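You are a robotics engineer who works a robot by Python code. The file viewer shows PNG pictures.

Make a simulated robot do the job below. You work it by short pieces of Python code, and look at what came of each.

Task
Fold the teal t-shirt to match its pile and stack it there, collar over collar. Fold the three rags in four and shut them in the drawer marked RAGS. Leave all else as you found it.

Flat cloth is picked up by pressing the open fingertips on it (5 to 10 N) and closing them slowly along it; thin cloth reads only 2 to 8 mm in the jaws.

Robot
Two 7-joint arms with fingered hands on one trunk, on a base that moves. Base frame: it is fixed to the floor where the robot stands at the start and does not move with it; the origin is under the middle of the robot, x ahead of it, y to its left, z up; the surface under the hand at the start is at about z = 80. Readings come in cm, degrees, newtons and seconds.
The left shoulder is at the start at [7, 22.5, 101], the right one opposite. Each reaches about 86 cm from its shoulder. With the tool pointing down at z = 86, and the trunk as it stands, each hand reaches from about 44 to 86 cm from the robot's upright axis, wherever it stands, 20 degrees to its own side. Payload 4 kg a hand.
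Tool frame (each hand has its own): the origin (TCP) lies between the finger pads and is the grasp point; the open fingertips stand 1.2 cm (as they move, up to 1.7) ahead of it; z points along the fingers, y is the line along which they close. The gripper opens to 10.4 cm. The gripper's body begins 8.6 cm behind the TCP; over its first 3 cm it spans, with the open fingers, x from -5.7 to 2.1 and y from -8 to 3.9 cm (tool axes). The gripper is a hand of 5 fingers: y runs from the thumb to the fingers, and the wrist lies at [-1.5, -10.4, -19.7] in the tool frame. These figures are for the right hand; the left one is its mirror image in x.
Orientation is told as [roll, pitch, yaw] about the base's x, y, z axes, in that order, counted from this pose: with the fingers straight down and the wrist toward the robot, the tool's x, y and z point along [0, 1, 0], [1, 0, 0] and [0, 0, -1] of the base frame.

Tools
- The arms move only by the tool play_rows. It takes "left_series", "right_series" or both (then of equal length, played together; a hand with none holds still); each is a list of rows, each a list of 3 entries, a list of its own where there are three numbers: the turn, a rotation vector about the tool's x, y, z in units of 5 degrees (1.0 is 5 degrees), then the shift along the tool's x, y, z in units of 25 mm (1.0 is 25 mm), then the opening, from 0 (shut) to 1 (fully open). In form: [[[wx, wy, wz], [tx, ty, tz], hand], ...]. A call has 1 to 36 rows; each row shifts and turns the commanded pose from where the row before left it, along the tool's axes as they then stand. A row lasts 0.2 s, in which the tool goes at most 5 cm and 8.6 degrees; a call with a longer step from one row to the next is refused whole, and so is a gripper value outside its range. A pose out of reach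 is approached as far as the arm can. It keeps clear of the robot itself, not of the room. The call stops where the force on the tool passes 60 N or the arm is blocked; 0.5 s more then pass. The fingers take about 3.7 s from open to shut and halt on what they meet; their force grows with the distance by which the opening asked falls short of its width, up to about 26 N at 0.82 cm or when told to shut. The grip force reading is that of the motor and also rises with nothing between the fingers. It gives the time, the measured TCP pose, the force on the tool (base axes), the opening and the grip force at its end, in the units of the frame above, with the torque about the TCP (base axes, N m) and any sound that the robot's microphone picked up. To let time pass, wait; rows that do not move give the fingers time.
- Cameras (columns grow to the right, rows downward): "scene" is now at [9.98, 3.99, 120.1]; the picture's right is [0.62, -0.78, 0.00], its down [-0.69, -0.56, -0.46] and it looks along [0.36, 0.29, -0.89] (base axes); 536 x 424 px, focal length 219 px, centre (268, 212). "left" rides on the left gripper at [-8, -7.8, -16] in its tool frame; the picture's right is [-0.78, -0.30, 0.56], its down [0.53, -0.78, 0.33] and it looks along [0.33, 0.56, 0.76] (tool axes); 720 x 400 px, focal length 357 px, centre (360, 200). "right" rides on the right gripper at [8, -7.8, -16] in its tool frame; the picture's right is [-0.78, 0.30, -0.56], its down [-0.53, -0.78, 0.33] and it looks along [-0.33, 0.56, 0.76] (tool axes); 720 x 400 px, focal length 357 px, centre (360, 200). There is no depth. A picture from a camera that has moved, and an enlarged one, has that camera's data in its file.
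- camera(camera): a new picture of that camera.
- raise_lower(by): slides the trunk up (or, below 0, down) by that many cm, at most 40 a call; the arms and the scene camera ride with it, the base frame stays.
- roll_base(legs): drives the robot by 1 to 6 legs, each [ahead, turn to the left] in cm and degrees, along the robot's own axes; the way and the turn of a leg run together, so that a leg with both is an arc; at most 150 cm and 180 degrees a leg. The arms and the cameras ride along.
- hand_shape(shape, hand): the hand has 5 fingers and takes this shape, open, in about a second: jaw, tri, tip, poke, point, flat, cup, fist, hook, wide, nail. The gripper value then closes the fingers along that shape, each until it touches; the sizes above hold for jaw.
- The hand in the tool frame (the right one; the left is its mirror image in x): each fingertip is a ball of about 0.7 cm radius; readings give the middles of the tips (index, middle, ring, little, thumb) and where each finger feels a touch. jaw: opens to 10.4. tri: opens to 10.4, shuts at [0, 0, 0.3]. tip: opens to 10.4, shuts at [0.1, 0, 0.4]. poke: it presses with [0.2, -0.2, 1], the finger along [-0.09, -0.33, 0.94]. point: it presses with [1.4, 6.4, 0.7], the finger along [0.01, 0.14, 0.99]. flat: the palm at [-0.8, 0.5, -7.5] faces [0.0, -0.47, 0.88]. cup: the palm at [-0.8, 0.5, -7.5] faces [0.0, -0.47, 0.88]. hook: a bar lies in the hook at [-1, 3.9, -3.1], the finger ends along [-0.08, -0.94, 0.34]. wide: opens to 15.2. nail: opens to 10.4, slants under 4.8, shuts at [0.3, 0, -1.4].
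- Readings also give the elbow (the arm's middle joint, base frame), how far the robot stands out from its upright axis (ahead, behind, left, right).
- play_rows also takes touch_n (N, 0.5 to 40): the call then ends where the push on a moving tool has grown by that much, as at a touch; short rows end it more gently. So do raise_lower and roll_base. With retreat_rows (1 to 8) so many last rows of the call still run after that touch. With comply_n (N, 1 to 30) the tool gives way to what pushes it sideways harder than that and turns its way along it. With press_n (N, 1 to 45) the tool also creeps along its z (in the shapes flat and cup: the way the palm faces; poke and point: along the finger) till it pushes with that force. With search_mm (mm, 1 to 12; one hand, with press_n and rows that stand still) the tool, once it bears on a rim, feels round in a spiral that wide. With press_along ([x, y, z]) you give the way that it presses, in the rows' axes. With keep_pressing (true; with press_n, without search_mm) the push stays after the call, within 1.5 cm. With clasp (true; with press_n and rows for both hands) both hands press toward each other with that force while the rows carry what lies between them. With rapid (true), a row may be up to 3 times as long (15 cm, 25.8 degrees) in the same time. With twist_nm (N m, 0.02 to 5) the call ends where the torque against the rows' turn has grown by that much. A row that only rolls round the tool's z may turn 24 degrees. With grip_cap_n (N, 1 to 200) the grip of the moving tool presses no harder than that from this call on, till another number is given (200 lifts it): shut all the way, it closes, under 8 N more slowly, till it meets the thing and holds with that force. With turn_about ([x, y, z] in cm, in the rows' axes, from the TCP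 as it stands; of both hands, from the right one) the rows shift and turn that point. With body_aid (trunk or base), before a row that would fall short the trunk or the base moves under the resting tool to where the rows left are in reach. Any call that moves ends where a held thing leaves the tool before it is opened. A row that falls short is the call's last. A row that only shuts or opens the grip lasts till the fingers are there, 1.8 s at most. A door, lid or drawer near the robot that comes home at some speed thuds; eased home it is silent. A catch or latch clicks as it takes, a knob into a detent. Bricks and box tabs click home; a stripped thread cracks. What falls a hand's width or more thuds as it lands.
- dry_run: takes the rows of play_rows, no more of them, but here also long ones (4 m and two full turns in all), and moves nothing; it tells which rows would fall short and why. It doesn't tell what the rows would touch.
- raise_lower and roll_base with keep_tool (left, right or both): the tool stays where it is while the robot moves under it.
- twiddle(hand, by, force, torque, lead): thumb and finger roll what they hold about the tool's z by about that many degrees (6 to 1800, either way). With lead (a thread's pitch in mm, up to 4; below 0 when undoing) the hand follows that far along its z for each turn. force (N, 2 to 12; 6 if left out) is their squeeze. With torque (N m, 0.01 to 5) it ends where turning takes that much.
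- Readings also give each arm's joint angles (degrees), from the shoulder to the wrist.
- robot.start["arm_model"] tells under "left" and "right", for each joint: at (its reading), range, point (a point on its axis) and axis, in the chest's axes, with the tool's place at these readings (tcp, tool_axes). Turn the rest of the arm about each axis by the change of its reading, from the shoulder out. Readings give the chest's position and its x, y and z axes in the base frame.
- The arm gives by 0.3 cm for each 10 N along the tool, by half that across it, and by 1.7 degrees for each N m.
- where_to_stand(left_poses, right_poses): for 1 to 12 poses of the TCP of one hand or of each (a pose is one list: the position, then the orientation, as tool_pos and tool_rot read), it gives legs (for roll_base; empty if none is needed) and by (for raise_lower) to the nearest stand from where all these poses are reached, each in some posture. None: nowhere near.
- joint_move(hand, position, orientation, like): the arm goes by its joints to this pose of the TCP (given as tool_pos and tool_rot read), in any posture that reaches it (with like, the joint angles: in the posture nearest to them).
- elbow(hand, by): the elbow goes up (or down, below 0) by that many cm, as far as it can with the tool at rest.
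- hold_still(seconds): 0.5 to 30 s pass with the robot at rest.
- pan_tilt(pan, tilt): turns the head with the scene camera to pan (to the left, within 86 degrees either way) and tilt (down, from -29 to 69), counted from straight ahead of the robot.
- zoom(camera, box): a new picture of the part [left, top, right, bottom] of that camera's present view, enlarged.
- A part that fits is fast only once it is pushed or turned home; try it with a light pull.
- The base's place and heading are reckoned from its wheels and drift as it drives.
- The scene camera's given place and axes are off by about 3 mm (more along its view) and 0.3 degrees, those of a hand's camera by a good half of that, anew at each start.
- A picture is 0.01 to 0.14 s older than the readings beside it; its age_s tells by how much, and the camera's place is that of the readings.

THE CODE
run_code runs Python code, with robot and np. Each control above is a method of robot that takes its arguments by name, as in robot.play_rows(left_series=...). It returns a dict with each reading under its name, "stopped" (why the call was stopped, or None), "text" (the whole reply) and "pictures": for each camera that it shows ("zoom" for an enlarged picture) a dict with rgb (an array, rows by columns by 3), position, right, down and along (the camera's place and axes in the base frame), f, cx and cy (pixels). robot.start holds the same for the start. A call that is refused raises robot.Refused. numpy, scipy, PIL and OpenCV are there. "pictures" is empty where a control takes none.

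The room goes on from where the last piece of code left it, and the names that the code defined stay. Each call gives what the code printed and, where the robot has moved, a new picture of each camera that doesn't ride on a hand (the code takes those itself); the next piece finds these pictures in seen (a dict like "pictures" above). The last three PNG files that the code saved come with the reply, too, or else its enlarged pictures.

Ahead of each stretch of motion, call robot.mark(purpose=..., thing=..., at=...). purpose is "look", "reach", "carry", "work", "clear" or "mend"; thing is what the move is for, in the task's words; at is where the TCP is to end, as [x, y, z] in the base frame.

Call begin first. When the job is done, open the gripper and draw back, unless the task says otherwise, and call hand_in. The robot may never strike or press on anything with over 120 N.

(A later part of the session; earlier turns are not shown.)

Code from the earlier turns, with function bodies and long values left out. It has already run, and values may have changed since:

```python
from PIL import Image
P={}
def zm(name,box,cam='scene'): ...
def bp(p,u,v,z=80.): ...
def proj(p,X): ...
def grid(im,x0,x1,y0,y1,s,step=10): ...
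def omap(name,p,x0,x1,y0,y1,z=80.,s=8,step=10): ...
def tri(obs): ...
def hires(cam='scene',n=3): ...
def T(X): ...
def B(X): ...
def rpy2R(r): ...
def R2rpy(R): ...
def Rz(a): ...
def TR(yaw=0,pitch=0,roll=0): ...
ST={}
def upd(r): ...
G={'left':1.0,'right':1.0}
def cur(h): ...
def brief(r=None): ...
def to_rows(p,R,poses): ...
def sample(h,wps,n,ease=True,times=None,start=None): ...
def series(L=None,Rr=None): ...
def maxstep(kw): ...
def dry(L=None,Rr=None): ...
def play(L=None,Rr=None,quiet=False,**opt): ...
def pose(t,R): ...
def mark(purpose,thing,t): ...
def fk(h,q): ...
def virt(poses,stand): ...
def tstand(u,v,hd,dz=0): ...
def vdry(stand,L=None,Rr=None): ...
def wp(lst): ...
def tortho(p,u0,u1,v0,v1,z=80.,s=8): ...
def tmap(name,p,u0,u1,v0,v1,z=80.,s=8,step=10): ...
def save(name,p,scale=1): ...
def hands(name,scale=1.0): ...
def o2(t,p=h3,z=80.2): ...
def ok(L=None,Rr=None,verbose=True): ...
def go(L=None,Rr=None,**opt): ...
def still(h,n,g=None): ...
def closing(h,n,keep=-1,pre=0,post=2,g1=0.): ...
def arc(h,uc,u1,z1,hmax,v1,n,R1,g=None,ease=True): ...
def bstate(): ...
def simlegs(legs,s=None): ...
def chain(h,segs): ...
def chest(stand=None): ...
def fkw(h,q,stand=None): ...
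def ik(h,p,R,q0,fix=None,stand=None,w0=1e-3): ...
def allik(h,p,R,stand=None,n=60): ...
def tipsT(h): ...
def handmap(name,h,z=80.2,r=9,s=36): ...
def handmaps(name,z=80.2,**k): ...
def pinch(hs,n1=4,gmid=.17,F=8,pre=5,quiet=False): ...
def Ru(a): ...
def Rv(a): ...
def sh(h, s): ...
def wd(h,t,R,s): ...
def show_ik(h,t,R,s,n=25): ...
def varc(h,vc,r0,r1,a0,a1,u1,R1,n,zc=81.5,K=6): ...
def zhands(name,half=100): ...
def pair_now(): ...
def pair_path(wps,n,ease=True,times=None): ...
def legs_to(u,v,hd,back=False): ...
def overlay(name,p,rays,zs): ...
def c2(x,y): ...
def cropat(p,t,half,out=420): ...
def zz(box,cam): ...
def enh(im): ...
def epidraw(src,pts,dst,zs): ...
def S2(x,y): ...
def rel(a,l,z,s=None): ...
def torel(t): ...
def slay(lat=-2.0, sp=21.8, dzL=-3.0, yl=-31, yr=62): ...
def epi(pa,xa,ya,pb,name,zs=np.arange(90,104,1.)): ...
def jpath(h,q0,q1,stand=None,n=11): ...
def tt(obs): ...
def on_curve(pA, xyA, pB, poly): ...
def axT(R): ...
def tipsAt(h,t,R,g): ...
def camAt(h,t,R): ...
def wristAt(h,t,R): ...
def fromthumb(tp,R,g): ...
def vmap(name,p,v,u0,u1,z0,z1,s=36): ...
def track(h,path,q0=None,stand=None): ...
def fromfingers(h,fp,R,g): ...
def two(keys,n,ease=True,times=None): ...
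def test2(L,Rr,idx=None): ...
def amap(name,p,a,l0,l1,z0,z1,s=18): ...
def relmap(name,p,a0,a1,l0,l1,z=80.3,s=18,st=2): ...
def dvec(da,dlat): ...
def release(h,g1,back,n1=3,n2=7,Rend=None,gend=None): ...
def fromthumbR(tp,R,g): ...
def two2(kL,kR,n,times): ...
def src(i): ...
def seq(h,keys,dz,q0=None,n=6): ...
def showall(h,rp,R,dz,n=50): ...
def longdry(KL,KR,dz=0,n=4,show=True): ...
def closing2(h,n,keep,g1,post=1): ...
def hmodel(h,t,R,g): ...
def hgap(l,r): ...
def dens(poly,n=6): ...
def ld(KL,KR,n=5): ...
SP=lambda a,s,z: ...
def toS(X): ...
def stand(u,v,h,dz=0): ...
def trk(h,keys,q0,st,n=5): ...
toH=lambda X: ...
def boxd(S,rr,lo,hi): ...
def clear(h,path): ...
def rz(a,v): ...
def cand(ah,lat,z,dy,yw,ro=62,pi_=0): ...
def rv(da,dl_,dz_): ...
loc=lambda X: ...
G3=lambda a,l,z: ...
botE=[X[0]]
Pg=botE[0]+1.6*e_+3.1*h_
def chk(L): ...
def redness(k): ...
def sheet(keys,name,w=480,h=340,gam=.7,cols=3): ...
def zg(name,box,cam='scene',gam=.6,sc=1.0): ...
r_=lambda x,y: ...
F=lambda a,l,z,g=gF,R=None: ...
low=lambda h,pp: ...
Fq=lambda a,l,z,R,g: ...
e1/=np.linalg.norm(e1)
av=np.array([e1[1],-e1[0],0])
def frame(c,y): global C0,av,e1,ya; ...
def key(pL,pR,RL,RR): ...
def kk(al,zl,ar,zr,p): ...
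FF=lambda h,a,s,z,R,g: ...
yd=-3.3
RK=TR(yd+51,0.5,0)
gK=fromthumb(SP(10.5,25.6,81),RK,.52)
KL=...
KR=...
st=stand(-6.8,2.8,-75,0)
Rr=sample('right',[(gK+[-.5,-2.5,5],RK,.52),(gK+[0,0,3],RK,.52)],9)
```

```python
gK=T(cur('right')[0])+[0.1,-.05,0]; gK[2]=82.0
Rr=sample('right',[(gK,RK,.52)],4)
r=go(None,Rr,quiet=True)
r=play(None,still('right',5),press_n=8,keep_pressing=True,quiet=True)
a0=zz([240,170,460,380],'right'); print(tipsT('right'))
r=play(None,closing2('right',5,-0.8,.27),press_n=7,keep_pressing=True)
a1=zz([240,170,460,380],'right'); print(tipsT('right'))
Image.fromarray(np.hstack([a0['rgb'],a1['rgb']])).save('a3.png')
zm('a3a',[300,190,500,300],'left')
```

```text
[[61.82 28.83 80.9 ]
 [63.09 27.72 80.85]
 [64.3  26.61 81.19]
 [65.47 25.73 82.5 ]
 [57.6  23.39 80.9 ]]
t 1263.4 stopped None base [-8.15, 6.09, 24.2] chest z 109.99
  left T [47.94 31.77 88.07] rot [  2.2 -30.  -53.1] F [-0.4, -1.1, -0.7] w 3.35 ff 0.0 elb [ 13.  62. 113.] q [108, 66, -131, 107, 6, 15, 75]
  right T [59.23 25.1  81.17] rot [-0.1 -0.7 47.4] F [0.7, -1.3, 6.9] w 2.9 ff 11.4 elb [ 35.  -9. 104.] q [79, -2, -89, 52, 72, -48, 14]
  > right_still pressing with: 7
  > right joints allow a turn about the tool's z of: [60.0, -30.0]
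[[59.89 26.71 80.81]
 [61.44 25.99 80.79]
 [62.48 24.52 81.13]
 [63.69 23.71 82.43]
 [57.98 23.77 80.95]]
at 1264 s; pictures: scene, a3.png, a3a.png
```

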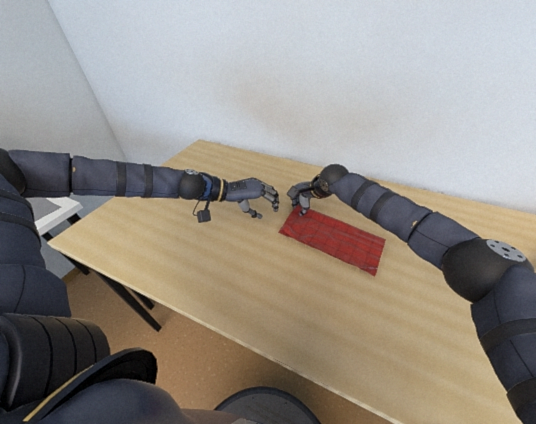

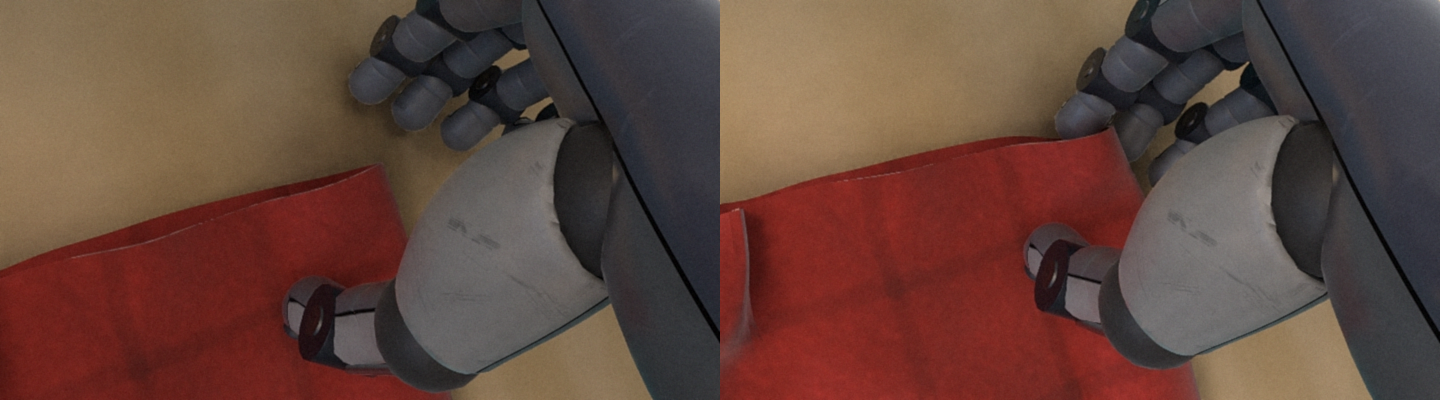

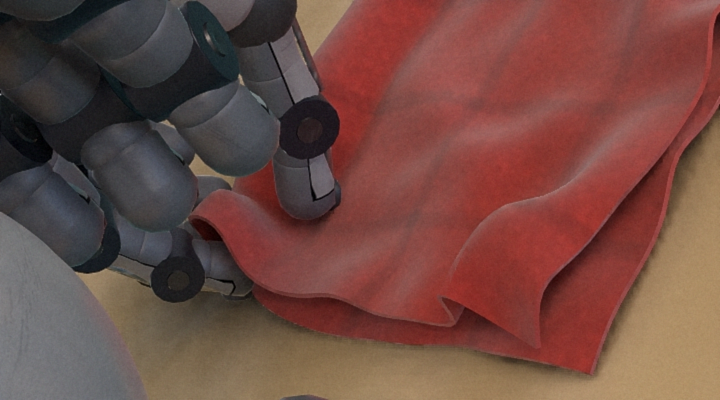

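```python
r=play(None,closing2('right',5,0,0.,post=2),press_n=4,quiet=True,grip_cap_n=18)
print(ST['right_gripper_width'],ST['right_finger_force'],np.round(ST['right_fingertips'],2)[[0,1,4]],ST['stopped'])
assert ST['right_gripper_width']>.45
tp=T(cur('right')[0]); print(tp,toS(tp))
mark('work','red rag',SP(12,3.2,82.9))
Rr=sample('right',[(tp+[0,0,2],TR(yd+52,3,0),0),(tp-.9*av-.4*e1+[0,0,5.2],TR(yd+57,8,0),0),(tp-2.4*av-1.4*e1+[0,0,9.2],TR(yd+64,15,0),0)],11)
L=sample('left',[(SP(1.5,35.5,86.7),TR(yd-75,28,8),.38)],11)
print(test2(L,Rr),min(hgap((T(a[0]),a[1],a[2]),(T(b[0]),b[1],b[2]))[0] for a,b in zip(L,Rr)))
r=go(L,Rr)
zm('a4a',[300,40,600,300],'left')
zm('a4b',[130,150,430,400],'right')
p=robot.camera(camera='scene')['pictures']['scene']
c=proj(p,B(SP(7,16,83))); pz=zm('a4s',[int(c[0]-70),int(c[1]-55),int(c[0]+70),int(c[1]+50)])
```

```text
0.66 18.4 [[ 0.64  0.89  0.26]
 [-1.09  0.82  0.31]
 [ 0.15 -0.32  0.  ]] None
[59.25 25.09 81.09] [12.09 27.43 81.09]
left [[108, 65, -131, 103, 5, 22, 74], [106, 62, -131, 96, 3, 32, 71], [104, 59, -130, 89, 2, 42, 68], [104, 58, -130, 87, 2, 45, 67]] elb z [113, 113, 113, 113] maxerr 0.0
right [[81, 1, -88, 57, 72, -47, 13], [81, 6, -86, 66, 73, -44, 11], [81, 11, -83, 72, 76, -42, 6], [81, 13, -82, 74, 77, -41, 5]] elb z [104, 105, 105, 105] maxerr 0.0
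True 2.5
t 1268.1 stopped None base [-8.15, 6.09, 24.2] chest z 109.97
  left T [49.15 33.75 86.65] rot [  7.6 -28.  -78.3] F [-0.2, -1.9, 1.0] w 3.72 ff 0.1 elb [ 17.  60. 112.] q [101, 59, -126, 86, -2, 45, 70]
  right T [56.87 23.83 90.05] rot [  0.2 -14.8  60.8] F [1.1, 1.5, 0.8] w 0.22 ff 17.5 elb [ 35. -17. 105.] q [81, 13, -83, 74, 77, -41, 4]
  > left joints allow a turn about the tool's z of: [360.0, -240.0]
  > right joints allow a turn about the tool's z of: [120.0, -60.0]
at 1268 s; pictures: scene, a4a.png, a4b.png, a4s.png
```

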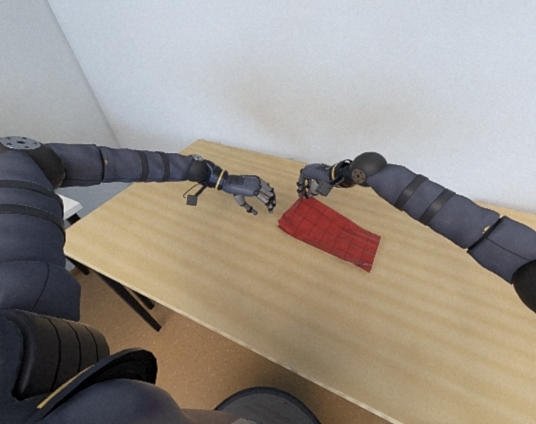

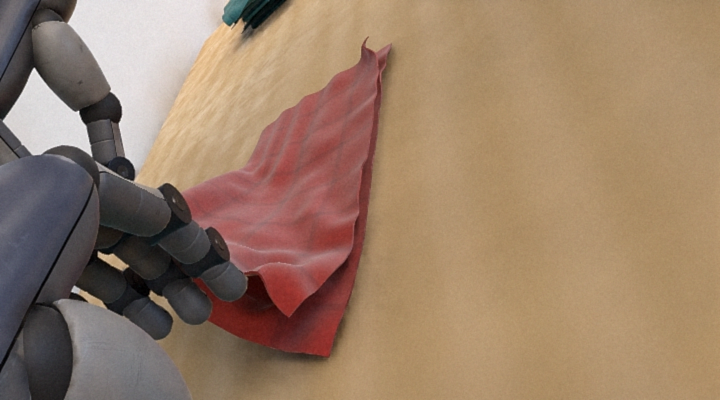

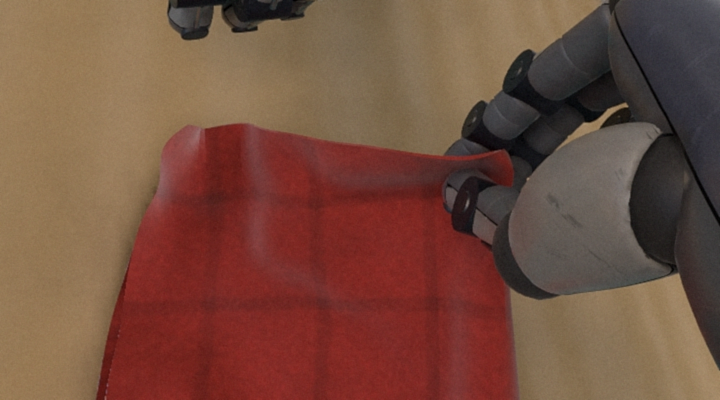

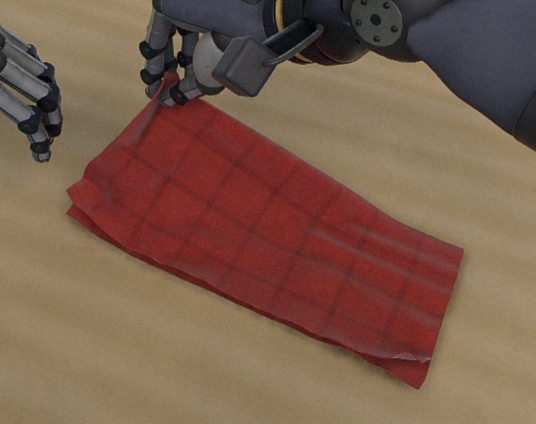

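```python
A_,B_,S_=P['a4a'],P['a4b'],P['a4s']
X=tt([(A_,330,357),(S_,67,212)]); print('Nb',X[0].round(2),toS(X[0]),np.round(X[1],0).tolist()); Nb=X[0]
X=tt([(A_,290,317),(S_,66,191),(B_,190,125)]); print('Nt',X[0].round(2),toS(X[0]),np.round(X[1],0).tolist()); Nt=X[0]
X=tt([(A_,290,317),(B_,190,125)]); print('Nt2',X[0].round(2),toS(X[0]),np.round(X[1],0).tolist())
for nm,o in [('NRb',[(S_,419,389),(A_,392,43)]),('NRt',[(S_,430,359),(A_,367,37)])]:
    X=tt(o); print(nm,X[0].round(2),toS(X[0]),np.round(X[1],0).tolist())
print('FR',toS(T(bp(S_,463,250,80.9))))
print('Nb in right cam',proj(B_,B(Nb)))
zg('a5a',[370,190,510,290],'left',gam=.7,sc=1.2)
c=proj(seen['scene'],B(SP(5,27,85))); zg('a5s',[int(c[0]-26),int(c[1]-20),int(c[0]+26),int(c[1]+20)],gam=.7,sc=1.6)
zg('a5b',[180,200,380,300],'right',gam=.7,sc=1.2)
```

```text
Nb [50.49 29.5  80.22] [ 3.09 31.33 80.22] [[-2.0, -0.0], [-0.0, 1.0]]
Nt [50.05 29.34 83.16] [ 2.67 31.14 83.16] [[3.0, -1.0], [2.0, 1.0], [6.0, -6.0]]
Nt2 [50.08 29.23 83.08] [ 2.7  31.04 83.08] [[4.0, -2.0], [6.0, -2.0]]
NRb [45.78  1.22 80.21] [ 0.02  2.83 80.21] [[0.0, -0.0], [0.0, -0.0]]
NRt [47.    1.23 81.96] [ 1.23  2.9  81.96] [[-1.0, 1.0], [-1.0, 0.0]]
FR [13.68  2.12 80.9 ]
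Nb in right cam [185.21 150.66]
at 1270 s; pictures: a5a.png, a5s.png, a5b.png
```

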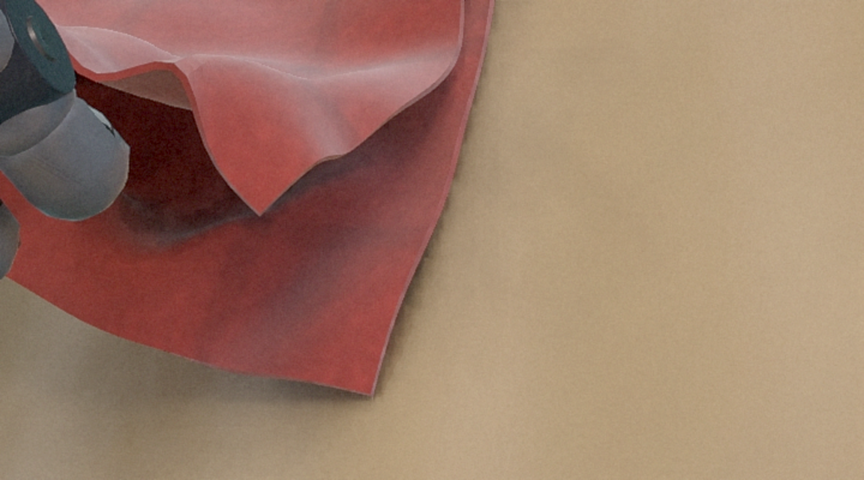

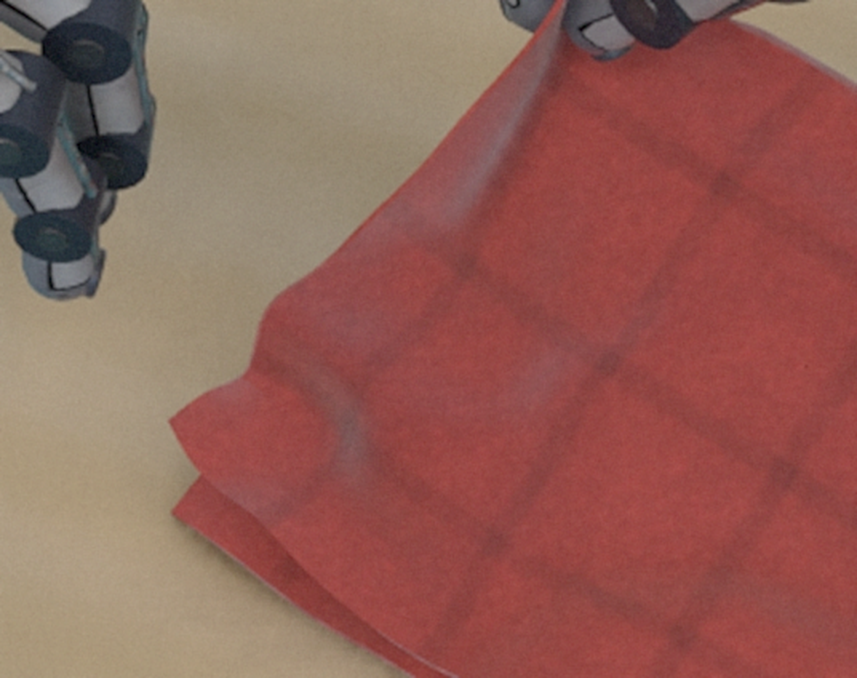

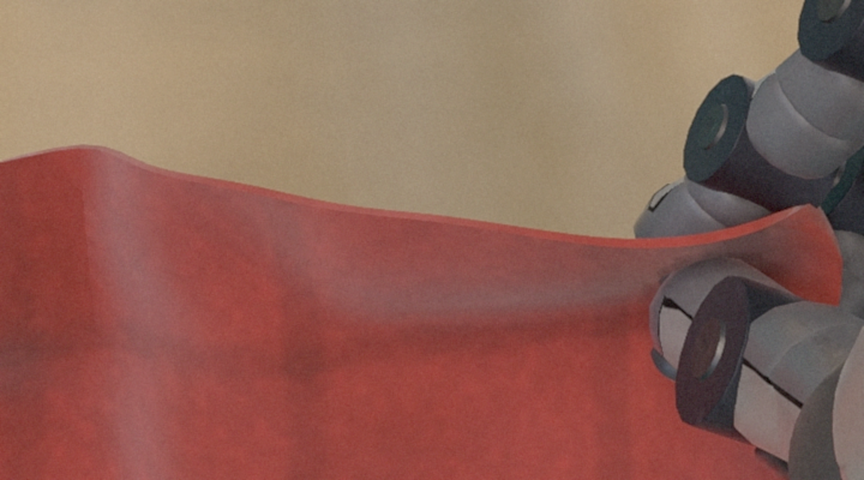

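```python
print('yellow ref',np.round(botE,1)[:3],Pg)
tp=T(cur('right')[0]); print(toS(tp))
Rr=sample('right',[(tp-0.2*av-3.0*e1+[0,0,3.8],TR(yd+67,14,0),0)],8)
L=sample('left',[(SP(2.0,35.5,86.3),TR(yd-100,33,17),.44)],8)
print(test2(L,Rr),min(hgap((T(a[0]),a[1],a[2]),(T(b[0]),b[1],b[2]))[0] for a,b in zip(L,Rr)),low('left',L))
r=go(L,Rr)
zm('a6a',[300,40,600,300],'left')
zm('a6b',[130,150,430,400],'right')
p=robot.camera(camera='scene')['pictures']['scene']
c=proj(p,B(SP(7,17,84))); pz=zm('a6s',[int(c[0]-70),int(c[1]-55),int(c[0]+70),int(c[1]+50)])
```

```text
yellow ref [[55.8 27.3 85.3]
 [56.9 26.5 86.1]
 [57.4 25.7 87.1]] [55.71 24.18 84.38]
[ 9.79 26.03 90.05]
left [[98, 56, -124, 80, 0, 54, 64], [95, 53, -122, 74, 1, 63, 58], [92, 50, -120, 68, 1, 71, 54], [92, 50, -120, 67, 1, 72, 53]] elb z [111, 110, 109, 109] maxerr 0.0
right [[82, 14, -82, 75, 80, -43, 2], [83, 16, -81, 76, 82, -44, 0], [84, 17, -80, 77, 84, -46, -2], [84, 17, -80, 77, 84, -46, -2]] elb z [105, 106, 106, 106] maxerr 0.0
True 5.9 83.6
t 1272.3 stopped None base [-8.15, 6.09, 24.2] chest z 109.97
  left T [49.64 33.7  86.24] rot [  17.1  -33.  -103.5] F [0.6, -1.6, 0.3] w 4.28 ff 0.0 elb [ 22.  57. 110.] q [91, 50, -119, 67, 0, 72, 54]
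  right T [56.49 20.99 93.91] rot [  0.1 -14.2  63.3] F [1.2, 0.7, -1.3] w 0.04 ff 17.7 elb [ 35. -19. 107.] q [84, 17, -79, 77, 83, -46, -2]
  > left joints allow a turn about the tool's z of: [360.0, -280.0]
  > right joints allow a turn about the tool's z of: [140.0, -60.0]
at 1273 s; pictures: scene, a6a.png, a6b.png, a6s.png
```

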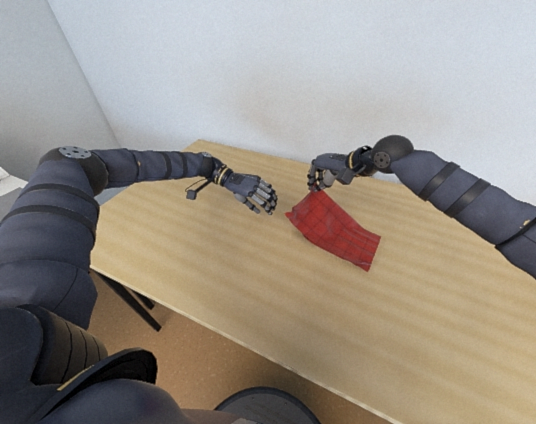

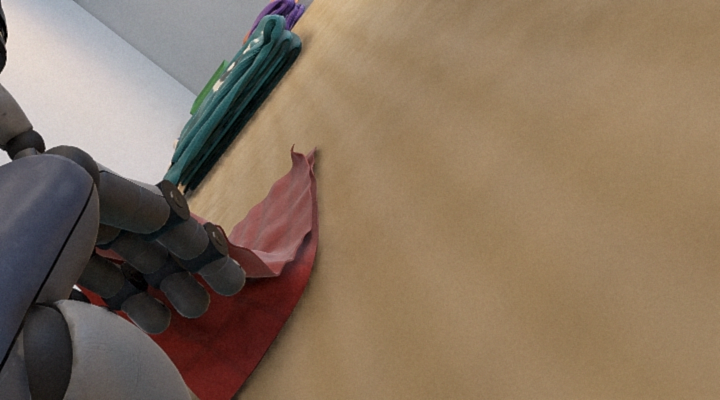

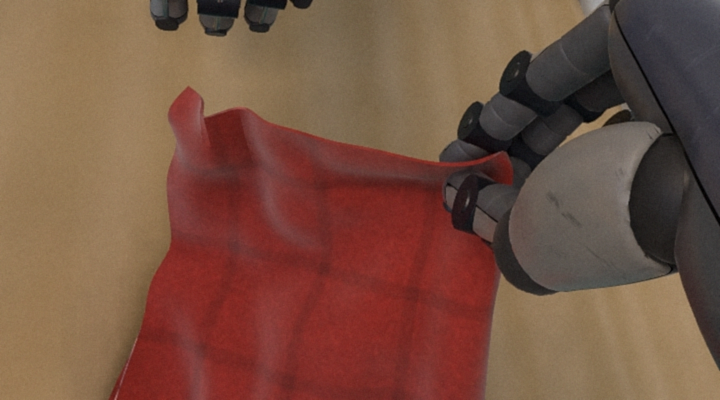

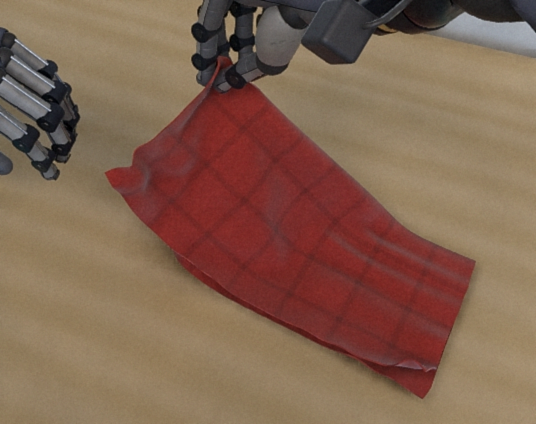

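```python
zg('a7a',[300,180,560,400],'left',gam=.65,sc=1.5)
pl_=robot.camera(camera='left')['pictures']['left']; Image.fromarray(pl_['rgb']).resize((1080,600)).save('a7l.png'); P['a7l']=pl_
zg('a7b',[300,210,450,300],'right',gam=.6,sc=1.2)
```

```text
at 1273 s; pictures: a7a.png, a7l.png, a7b.png
```

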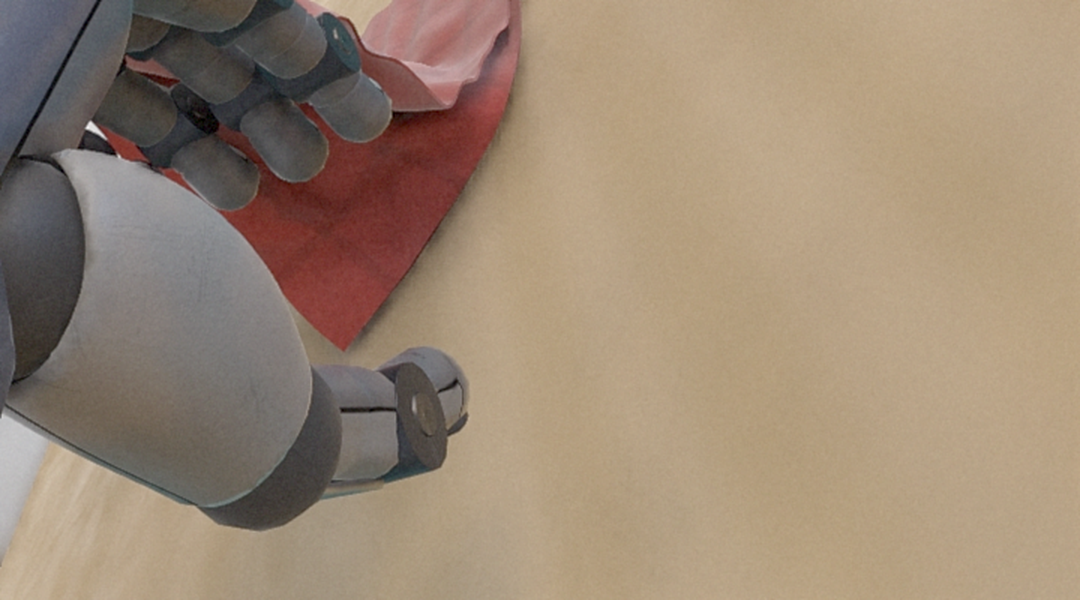

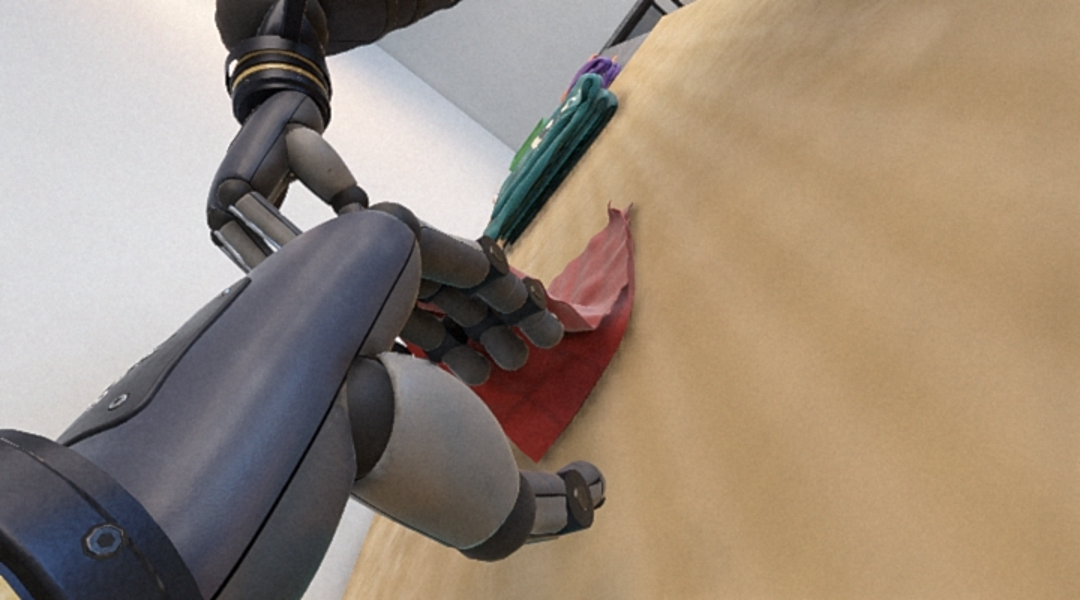

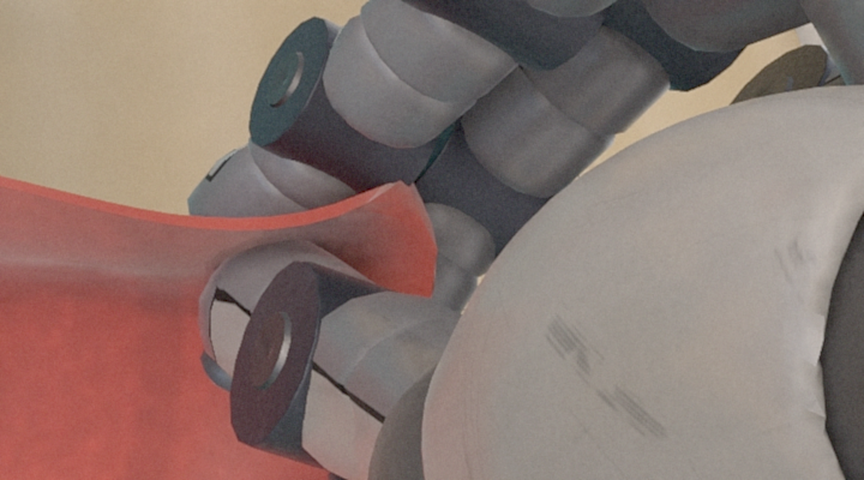

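```python
A_,B_,S_=P['a7a'],P['a6b'],P['a6s']
Av=P['a7a']
for z in (80.2,81,82,83,84):
    X=T(bp(Av,345/1.5,350/1.5,z)); print(z,toS(X),'scene px',proj(S_,B(X)).round(0),'right px',proj(B_,B(X)).round(0))
X=tt([(Av,452/1.5,108/1.5),(S_,105,172),(B_,190,87)]); print('Nt',X[0].round(2),toS(X[0]),np.round(X[1],0).tolist()); Nt=X[0]
X=tt([(P['a7b'],405/1.2,183/1.2),(S_,222,56)]); print('K',X[0].round(2),toS(X[0]),np.round(X[1],0).tolist()); Kc=X[0]
print([toS(t) for t in tipsT('right')])
print(ST['right_fingertips'],[ (k,v) for k,v in ST.items() if 'touch' in k or 'feel' in k])
print(toS(T(Av['position'])),toS(T(S_['position'])),toS(T(B_['position'])))
c=proj(seen['scene'],B(SP(7,24,87))); zg('a8s',[int(c[0]-30),int(c[1]-26),int(c[0]+34),int(c[1]+26)],gam=.7,sc=1.6)
```

```text
80.2 [11.97 26.48 80.2 ] scene px [174. 178.] right px [351. 233.]
81 [10.74 28.02 81.  ] scene px [152. 174.] right px [336. 198.]
82 [ 9.19 29.95 82.  ] scene px [125. 169.] right px [316. 153.]
83 [ 7.64 31.88 83.  ] scene px [ 98. 164.] right px [295. 106.]
84 [ 6.09 33.82 84.  ] scene px [ 69. 159.] right px [274.  58.]
Nt [49.55 27.9  85.76] [ 2.25 29.68 85.76] [[-41.0, 1.0], [-10.0, 18.0], [3.0, 6.0]]
K [56.32 21.34 95.73] [ 9.39 23.51 95.73] [[11.0, -12.0], [1.0, 2.0]]
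[array([ 9.36, 24.31, 93.7 ]), array([10.74, 23.18, 93.67]), array([12.17, 22.19, 93.87]), array([13.48, 21.45, 95.1 ]), array([ 9.46, 23.1 , 93.78])]
[[0.65, 0.87, 0.44], [-1.07, 0.39, 0.34], [-2.77, 0.11, 0.06], [-4.27, 0.26, -1.17], [0.07, -0.15, 0.1]] [('left_touch', [[-0.68, 1.1, 1.14], None, None, None, None]), ('right_touch', [[0.98, 0.94, 1.11], None, None, None, None])]
[-7.73 51.06 92.93] [-39.32  11.9  131.53] [ -2.42  15.66 107.45]
at 1273 s; pictures: a8s.png
```

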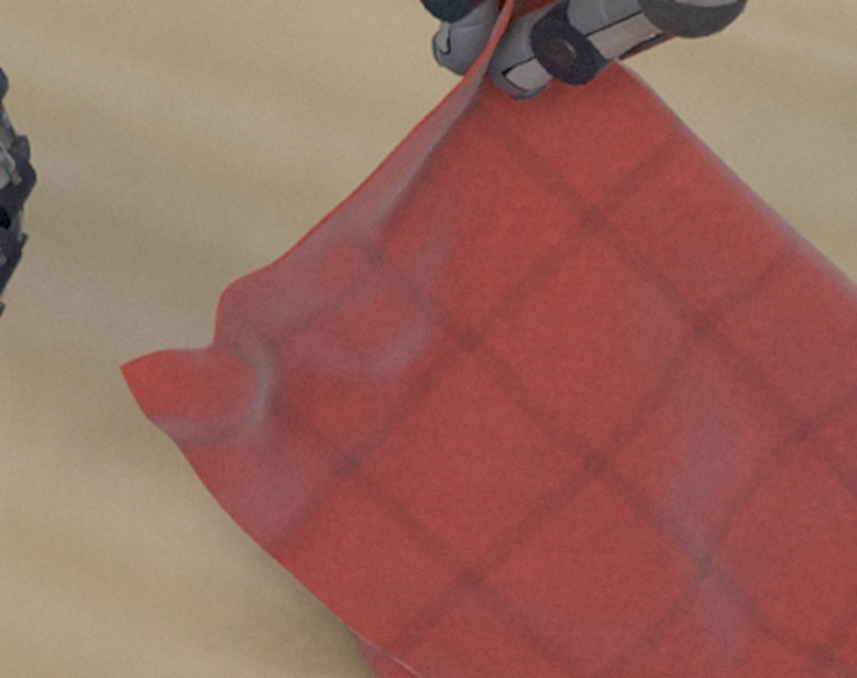

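```python
X=tt([(S_,105,172),(B_,190,87)]); print('Nt',X[0].round(2),toS(X[0]),np.round(X[1],0).tolist(),'left px',proj(Av,B(X[0]))*1.5); Nt=X[0]
for yaw,pi_,ro in [(-128,38,25),(-120,38,25),(-135,35,28)]:
    R=TR(yaw,pi_,ro); print(axT(R).T.round(2))
    ld([(SP(6,35,85),TR(yaw+10,35,20),.5),(SP(9.5,31,84),R,.5),(SP(9.5,25,83),R,.5)],[(SP(15,23.2,91.7),TR(yd+67,14,-10),0)]*3,n=4)
```

```text
Nt [48.89 26.78 88.45] [ 1.65 28.52 88.45] [[2.0, 3.0], [4.0, -7.0]] left px [323.13  13.7 ]
[[ 0.87 -0.35  0.33]
 [-0.49 -0.62  0.62]
 [-0.01 -0.7  -0.71]]
left hand would fall short: row 6, 7, 8 (row 6: joint 4, 6 at its end (1 is at the shoulder); short by 1.4 cm and 2.0 degrees; the last pose is in reach with the trunk moved by -10.0 cm; with body_aid the robot looks for a place from which the rows are in reach)

left [53.6 33.  85. ] [81, 28, -116, 27, 2, 101, 48] 0.03 elb [ 29.  47. 105.]
left [56.9 28.8 84. ] [76, 15, -114, 7, 4, 111, 45] 2.86 elb [ 31.  40. 101.]
left [56.5 22.8 83. ] [75, 10, -114, 7, 5, 107, 46] 1.79 elb [ 32.  37. 101.]
right [61.9 20.7 91.7] [84, 13, -82, 68, 77, -42, -6] 0.0 elb [ 35. -17. 107.]
right [61.9 20.7 91.7] [84, 13, -82, 68, 77, -42, -6] 0.0 elb [ 35. -17. 107.]
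right [61.9 20.7 91.7] [84, 13, -82, 68, 77, -42, -6] 0.0 elb [ 35. -17. 107.]
gap [np.float64(8.4), np.float64(8.1), np.float64(6.1), np.float64(4.3), np.float64(2.6), np.float64(1.6)]
[[ 0.91 -0.23  0.33]
 [-0.39 -0.68  0.62]
 [ 0.09 -0.69 -0.71]]
left hand would fall short: row 8 (row 8: the arm is stretched; short by 1.2 cm and 2.0 degrees; another posture of the arm reaches the last pose; with body_aid the robot looks for a place from which the rows are in reach)

left [53.6 33.  85. ] [84, 37, -116, 44, 3, 86, 50] 0.01 elb [ 27.  52. 106.]
left [56.9 28.8 84. ] [75, 16, -113, 7, 6, 106, 47] 0.89 elb [ 31.  41. 101.]
left [56.5 22.8 83. ] [76, 15, -113, 17, 6, 97, 47] 0.04 elb [ 31.  40. 101.]
right [61.9 20.7 91.7] [84, 13, -82, 68, 77, -42, -6] 0.0 elb [ 35. -17. 107.]
right [61.9 20.7 91.7] [84, 13, -82, 68, 77, -42, -6] 0.0 elb [ 35. -17. 107.]
right [61.9 20.7 91.7] [84, 13, -82, 68, 77, -42, -6] 0.0 elb [ 35. -17. 107.]
gap [np.float64(8.4), np.float64(8.2), np.float64(6.2), np.float64(4.3), np.float64(2.5), np.float64(1.7)]
[[ 0.81 -0.43  0.38]
 [-0.58 -0.58  0.57]
 [-0.03 -0.69 -0.72]]
left hand would fall short: row 4, 5, 6, 7, 8 (row 4: joint 6 at its end (1 is at the shoulder); short by 0.5 cm and 2.0 degrees; no clear posture reaches the last pose from here; it does with the base 10.0 cm ahead and 0.0 to the left; it does with the tool turned by [27.0, -3.0, 12.0] degrees about the base axes; with body_aid the robot looks for a place from which the rows are in reach)

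left [53.6 33.  85. ] [78, 19, -116, 8, 2, 115, 46] 0.88 elb [ 31.  42. 102.]
left [56.9 28.8 84. ] [77, 14, -115, 7, 2, 113, 40] 3.49 elb [ 31.  40. 102.]
left [56.5 22.8 83. ] [76, 9, -115, 7, 3, 109, 41] 2.47 elb [ 32.  37. 101.]
right [61.9 20.7 91.7] [84, 13, -82, 68, 77, -42, -6] 0.0 elb [ 35. -17. 107.]
right [61.9 20.7 91.7] [84, 13, -82, 68, 77, -42, -6] 0.0 elb [ 35. -17. 107.]
right [61.9 20.7 91.7] [84, 13, -82, 68, 77, -42, -6] 0.0 elb [ 35. -17. 107.]
gap [np.float64(8.3), np.float64(8.1), np.float64(6.2), np.float64(4.5), np.float64(3.0), np.float64(1.8)]
at 1273 s; pictures: scene
```

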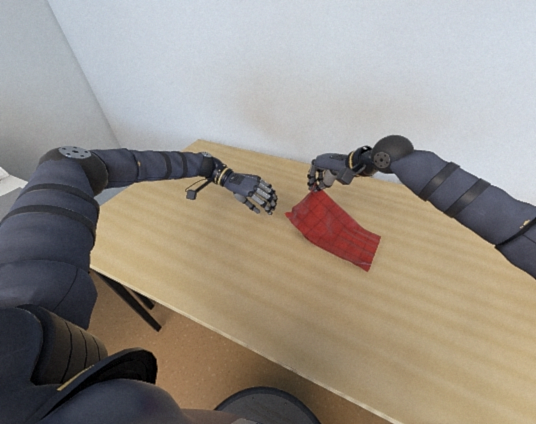

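```python
mark('work','red rag',SP(15.6,23.8,93.9))
r=robot.roll_base(legs=[[6,0]]); brief(r); hd=float(bstate()[2]); print(bstate())
print(toS(T(cur('right')[0])),toS(T(cur('left')[0])))
zg('a9a',[300,120,560,350],'left',gam=.65,sc=1.5)
zm('a9b',[130,150,430,400],'right')
p=robot.camera(camera='scene')['pictures']['scene']
c=proj(p,B(SP(11,17,84))); pz=zm('a9s',[int(c[0]-70),int(c[1]-55),int(c[0]+70),int(c[1]+50)])
```

```text
t 1275.1 stopped None base [-2.71, 8.64, 24.2] chest z 109.98
  left T [55.62 34.06 86.41] rot [  17.2  -33.  -103.5] F [-0.1, -0.4, 0.4] w 4.29 ff 0.1 elb [ 28.  57. 110.] q [91, 50, -119, 67, 0, 72, 54]
  right T [62.38 21.24 94.01] rot [  0.  -14.   63.9] F [0.0, 0.6, -0.1] w 0.04 ff 18.1 elb [ 41. -19. 107.] q [84, 17, -79, 77, 84, -46, -3]
[0.6  9.04 3.  ]
[15.44 23.77 94.01] [ 7.95 36.18 86.41]
at 1276 s; pictures: scene, a9a.png, a9b.png, a9s.png
```

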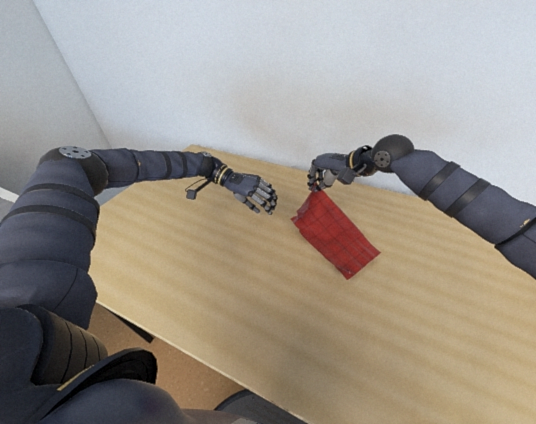

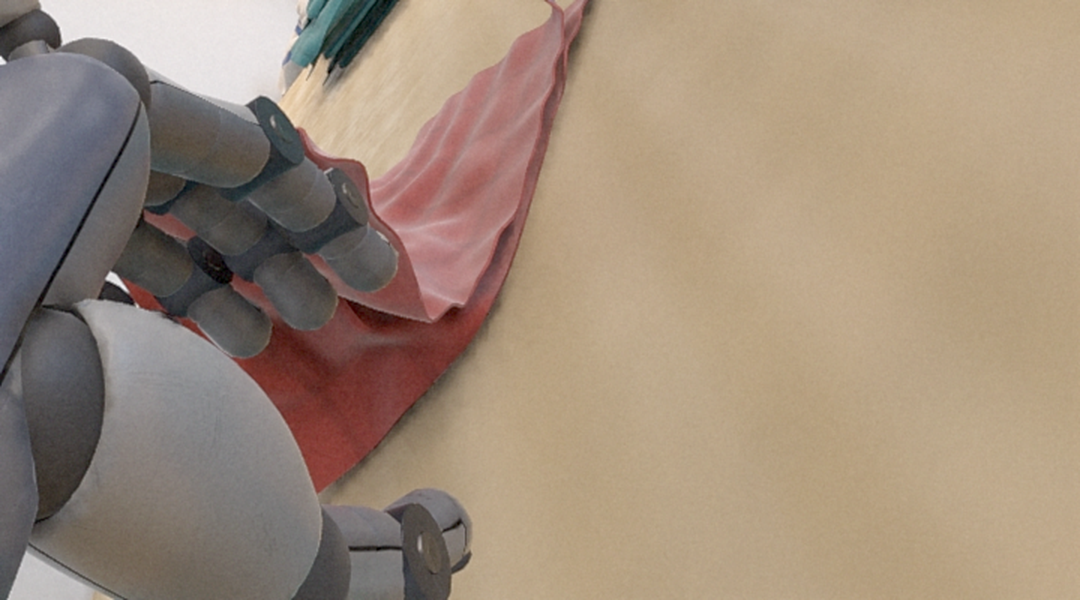

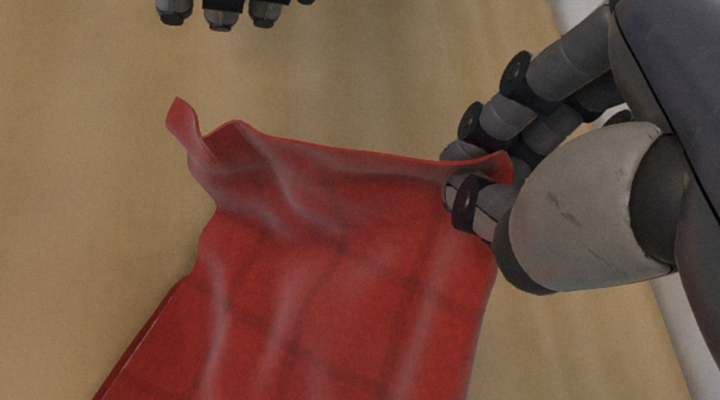

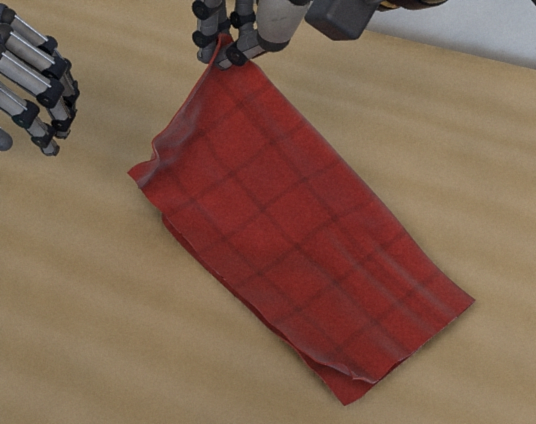

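```python
A_,B_,S_=P['a9a'],P['a9b'],P['a9s']
X=tt([(S_,127,173),(B_,177,96)]); print('Nt',X[0].round(2),toS(X[0]),np.round(X[1],0).tolist(),'left px',proj(A_,B(X[0]))*1.5); Nt=X[0]
for nm,xy,z in [('NRb',(343,405),80.2),('FR',(475,300),80.9),('NRt',(376,381),81.9),('hem',(163,222),80.3),('hem',(230,295),80.3),('hem',(300,358),80.3)]:
    X=T(bp(S_,*xy,z)); print(nm,X.round(1),toS(X))
for xy in [(320,492),(350,468),(400,420),(450,368),(490,315),(520,245),(545,150)]:
    print(xy,[toS(T(bp(A_,xy[0]/1.5,xy[1]/1.5,z))) for z in (80.2,81)])
print([toS(t) for t in tipsT('right')]); print([toS(t) for t in tipsT('left')])
print('cam',toS(T(A_['position'])))
tmap('a9m',S_,40,72,-6,36,80.5,20,2)
zg('a9c',[340,200,500,330],'left',gam=.55,sc=1.3)
```

```text
Nt [54.05 25.57 88.48] [ 6.87 27.61 88.48] [[-4.0, -7.0], [-10.0, 15.0]] left px [355.7  131.44]
NRb [47.2  6.6 80.2] [ 1.14  8.3  80.2 ]
FR [59.3 -0.4 80.9] [13.62  1.94 80.9 ]
NRt [48.8  5.2 81.9] [ 2.76  6.95 81.9 ]
hem [57.3 22.8 80.3] [10.29 25.   80.3 ]
hem [52.6 15.9 80.3] [ 6.02 17.89 80.3 ]
hem [49.5 10.  80.3] [ 3.23 11.82 80.3 ]
(320, 492) [array([20.54, 24.94, 80.2 ]), array([19.15, 26.61, 81.  ])]
(350, 468) [array([18.57, 25.3 , 80.2 ]), array([17.3 , 26.94, 81.  ])]
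(400, 420) [array([15.56, 25.39, 80.2 ]), array([14.48, 27.03, 81.  ])]
(450, 368) [array([12.75, 25.25, 80.2 ]), array([11.84, 26.9 , 81.  ])]
(490, 315) [array([10.56, 24.53, 80.2 ]), array([ 9.79, 26.22, 81.  ])]
(520, 245) [array([ 8.68, 22.2 , 80.2 ]), array([ 8.02, 24.03, 81.  ])]
(545, 150) [array([ 6.53, 17.47, 80.2 ]), array([ 6.01, 19.6 , 81.  ])]
[array([15.21, 24.89, 93.79]), array([16.6 , 23.78, 93.77]), array([18.04, 22.8 , 93.98]), array([19.36, 22.08, 95.21]), array([15.24, 23.64, 93.89])]
[array([ 7.05, 33.55, 87.52]), array([ 8.65, 33.46, 87.96]), array([10.21, 33.71, 88.71]), array([11.26, 34.11, 90.14]), array([ 8.46, 38.52, 84.51])]
cam [-1.84 51.75 93.08]
at 1277 s; pictures: a9m.png, a9c.png
```

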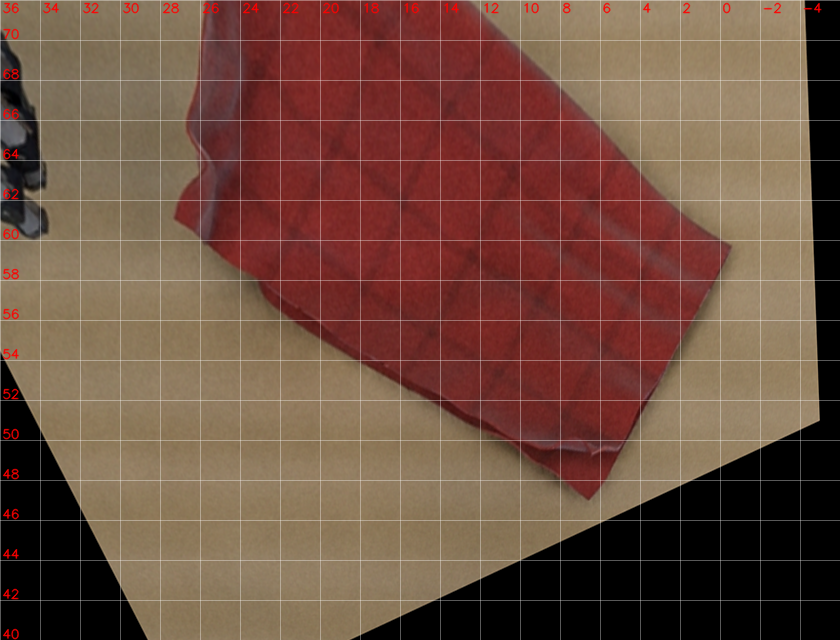

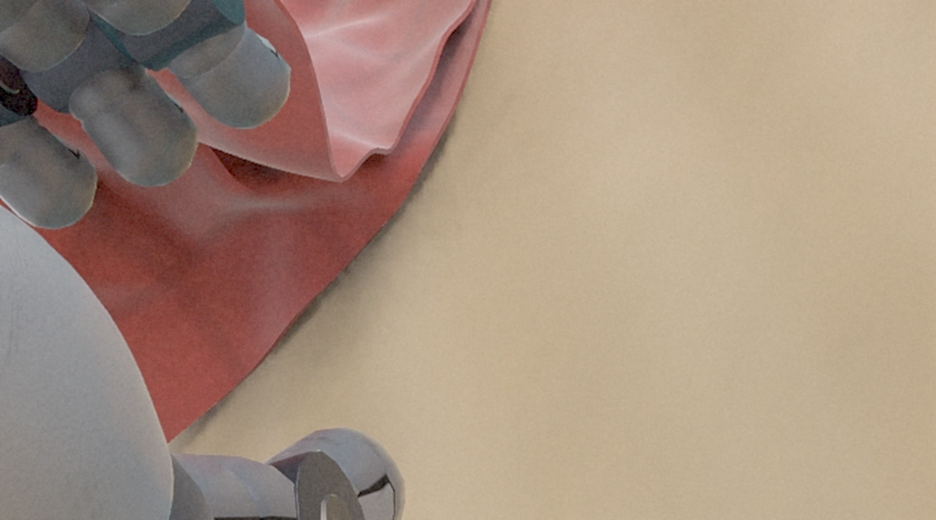

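```python
mark('mend','red rag',SP(15,31,90))
tp=T(cur('right')[0])
Rr=sample('right',[(SP(13.2,27.0,94.3),TR(yd+68,14,0),0),(SP(10.3,29.8,94.4),TR(yd+69,14,0),0)],11)
L=sample('left',[(SP(6,42,87.5),TR(yd-97,31,14),.46),(SP(3,46.5,88),TR(yd-92,29,12),.5)],11)
print(test2(L,Rr),min(hgap((T(a[0]),a[1],a[2]),(T(b[0]),b[1],b[2]))[0] for a,b in zip(L,Rr)),low('left',L))
r=go(L,Rr)
zg('b1a',[300,120,560,350],'left',gam=.65,sc=1.5)
zm('b1b',[130,150,430,400],'right')
p=robot.camera(camera='scene')['pictures']['scene']
c=proj(p,B(SP(9,22,84))); pz=zm('b1s',[int(c[0]-70),int(c[1]-55),int(c[0]+70),int(c[1]+55)])
```

```text
left [[93, 52, -120, 65, -1, 75, 55], [95, 55, -121, 65, -3, 78, 57], [98, 61, -123, 68, -5, 78, 59], [99, 62, -123, 69, -6, 78, 59]] elb z [110, 110, 111, 111] maxerr 0.0
right [[84, 15, -80, 77, 83, -46, 0], [85, 13, -80, 78, 80, -46, 3], [85, 11, -81, 80, 78, -46, 8], [85, 10, -81, 80, 77, -46, 9]] elb z [107, 107, 107, 107] maxerr 0.0
True 8.8 83.8
t 1279.8 stopped None base [-2.72, 8.63, 24.2] chest z 109.97
  left T [51.36 44.66 87.93] rot [ 12.1 -29.2 -95.5] F [2.6, -0.8, 0.7] w 4.99 ff 0.1 elb [ 22.  61. 111.] q [97, 63, -121, 69, -7, 78, 60]
  right T [57.74 27.6  94.28] rot [  0.2 -13.8  65.7] F [0.5, -0.3, 0.2] w 0.03 ff 18.6 elb [ 42. -15. 107.] q [85, 10, -81, 80, 77, -47, 8]
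  > left joints allow a turn about the tool's z of: [260.0, -70.0]
  > right joints allow a turn about the tool's z of: [120.0, -70.0]
at 1280 s; pictures: scene, b1a.png, b1b.png, b1s.png
```

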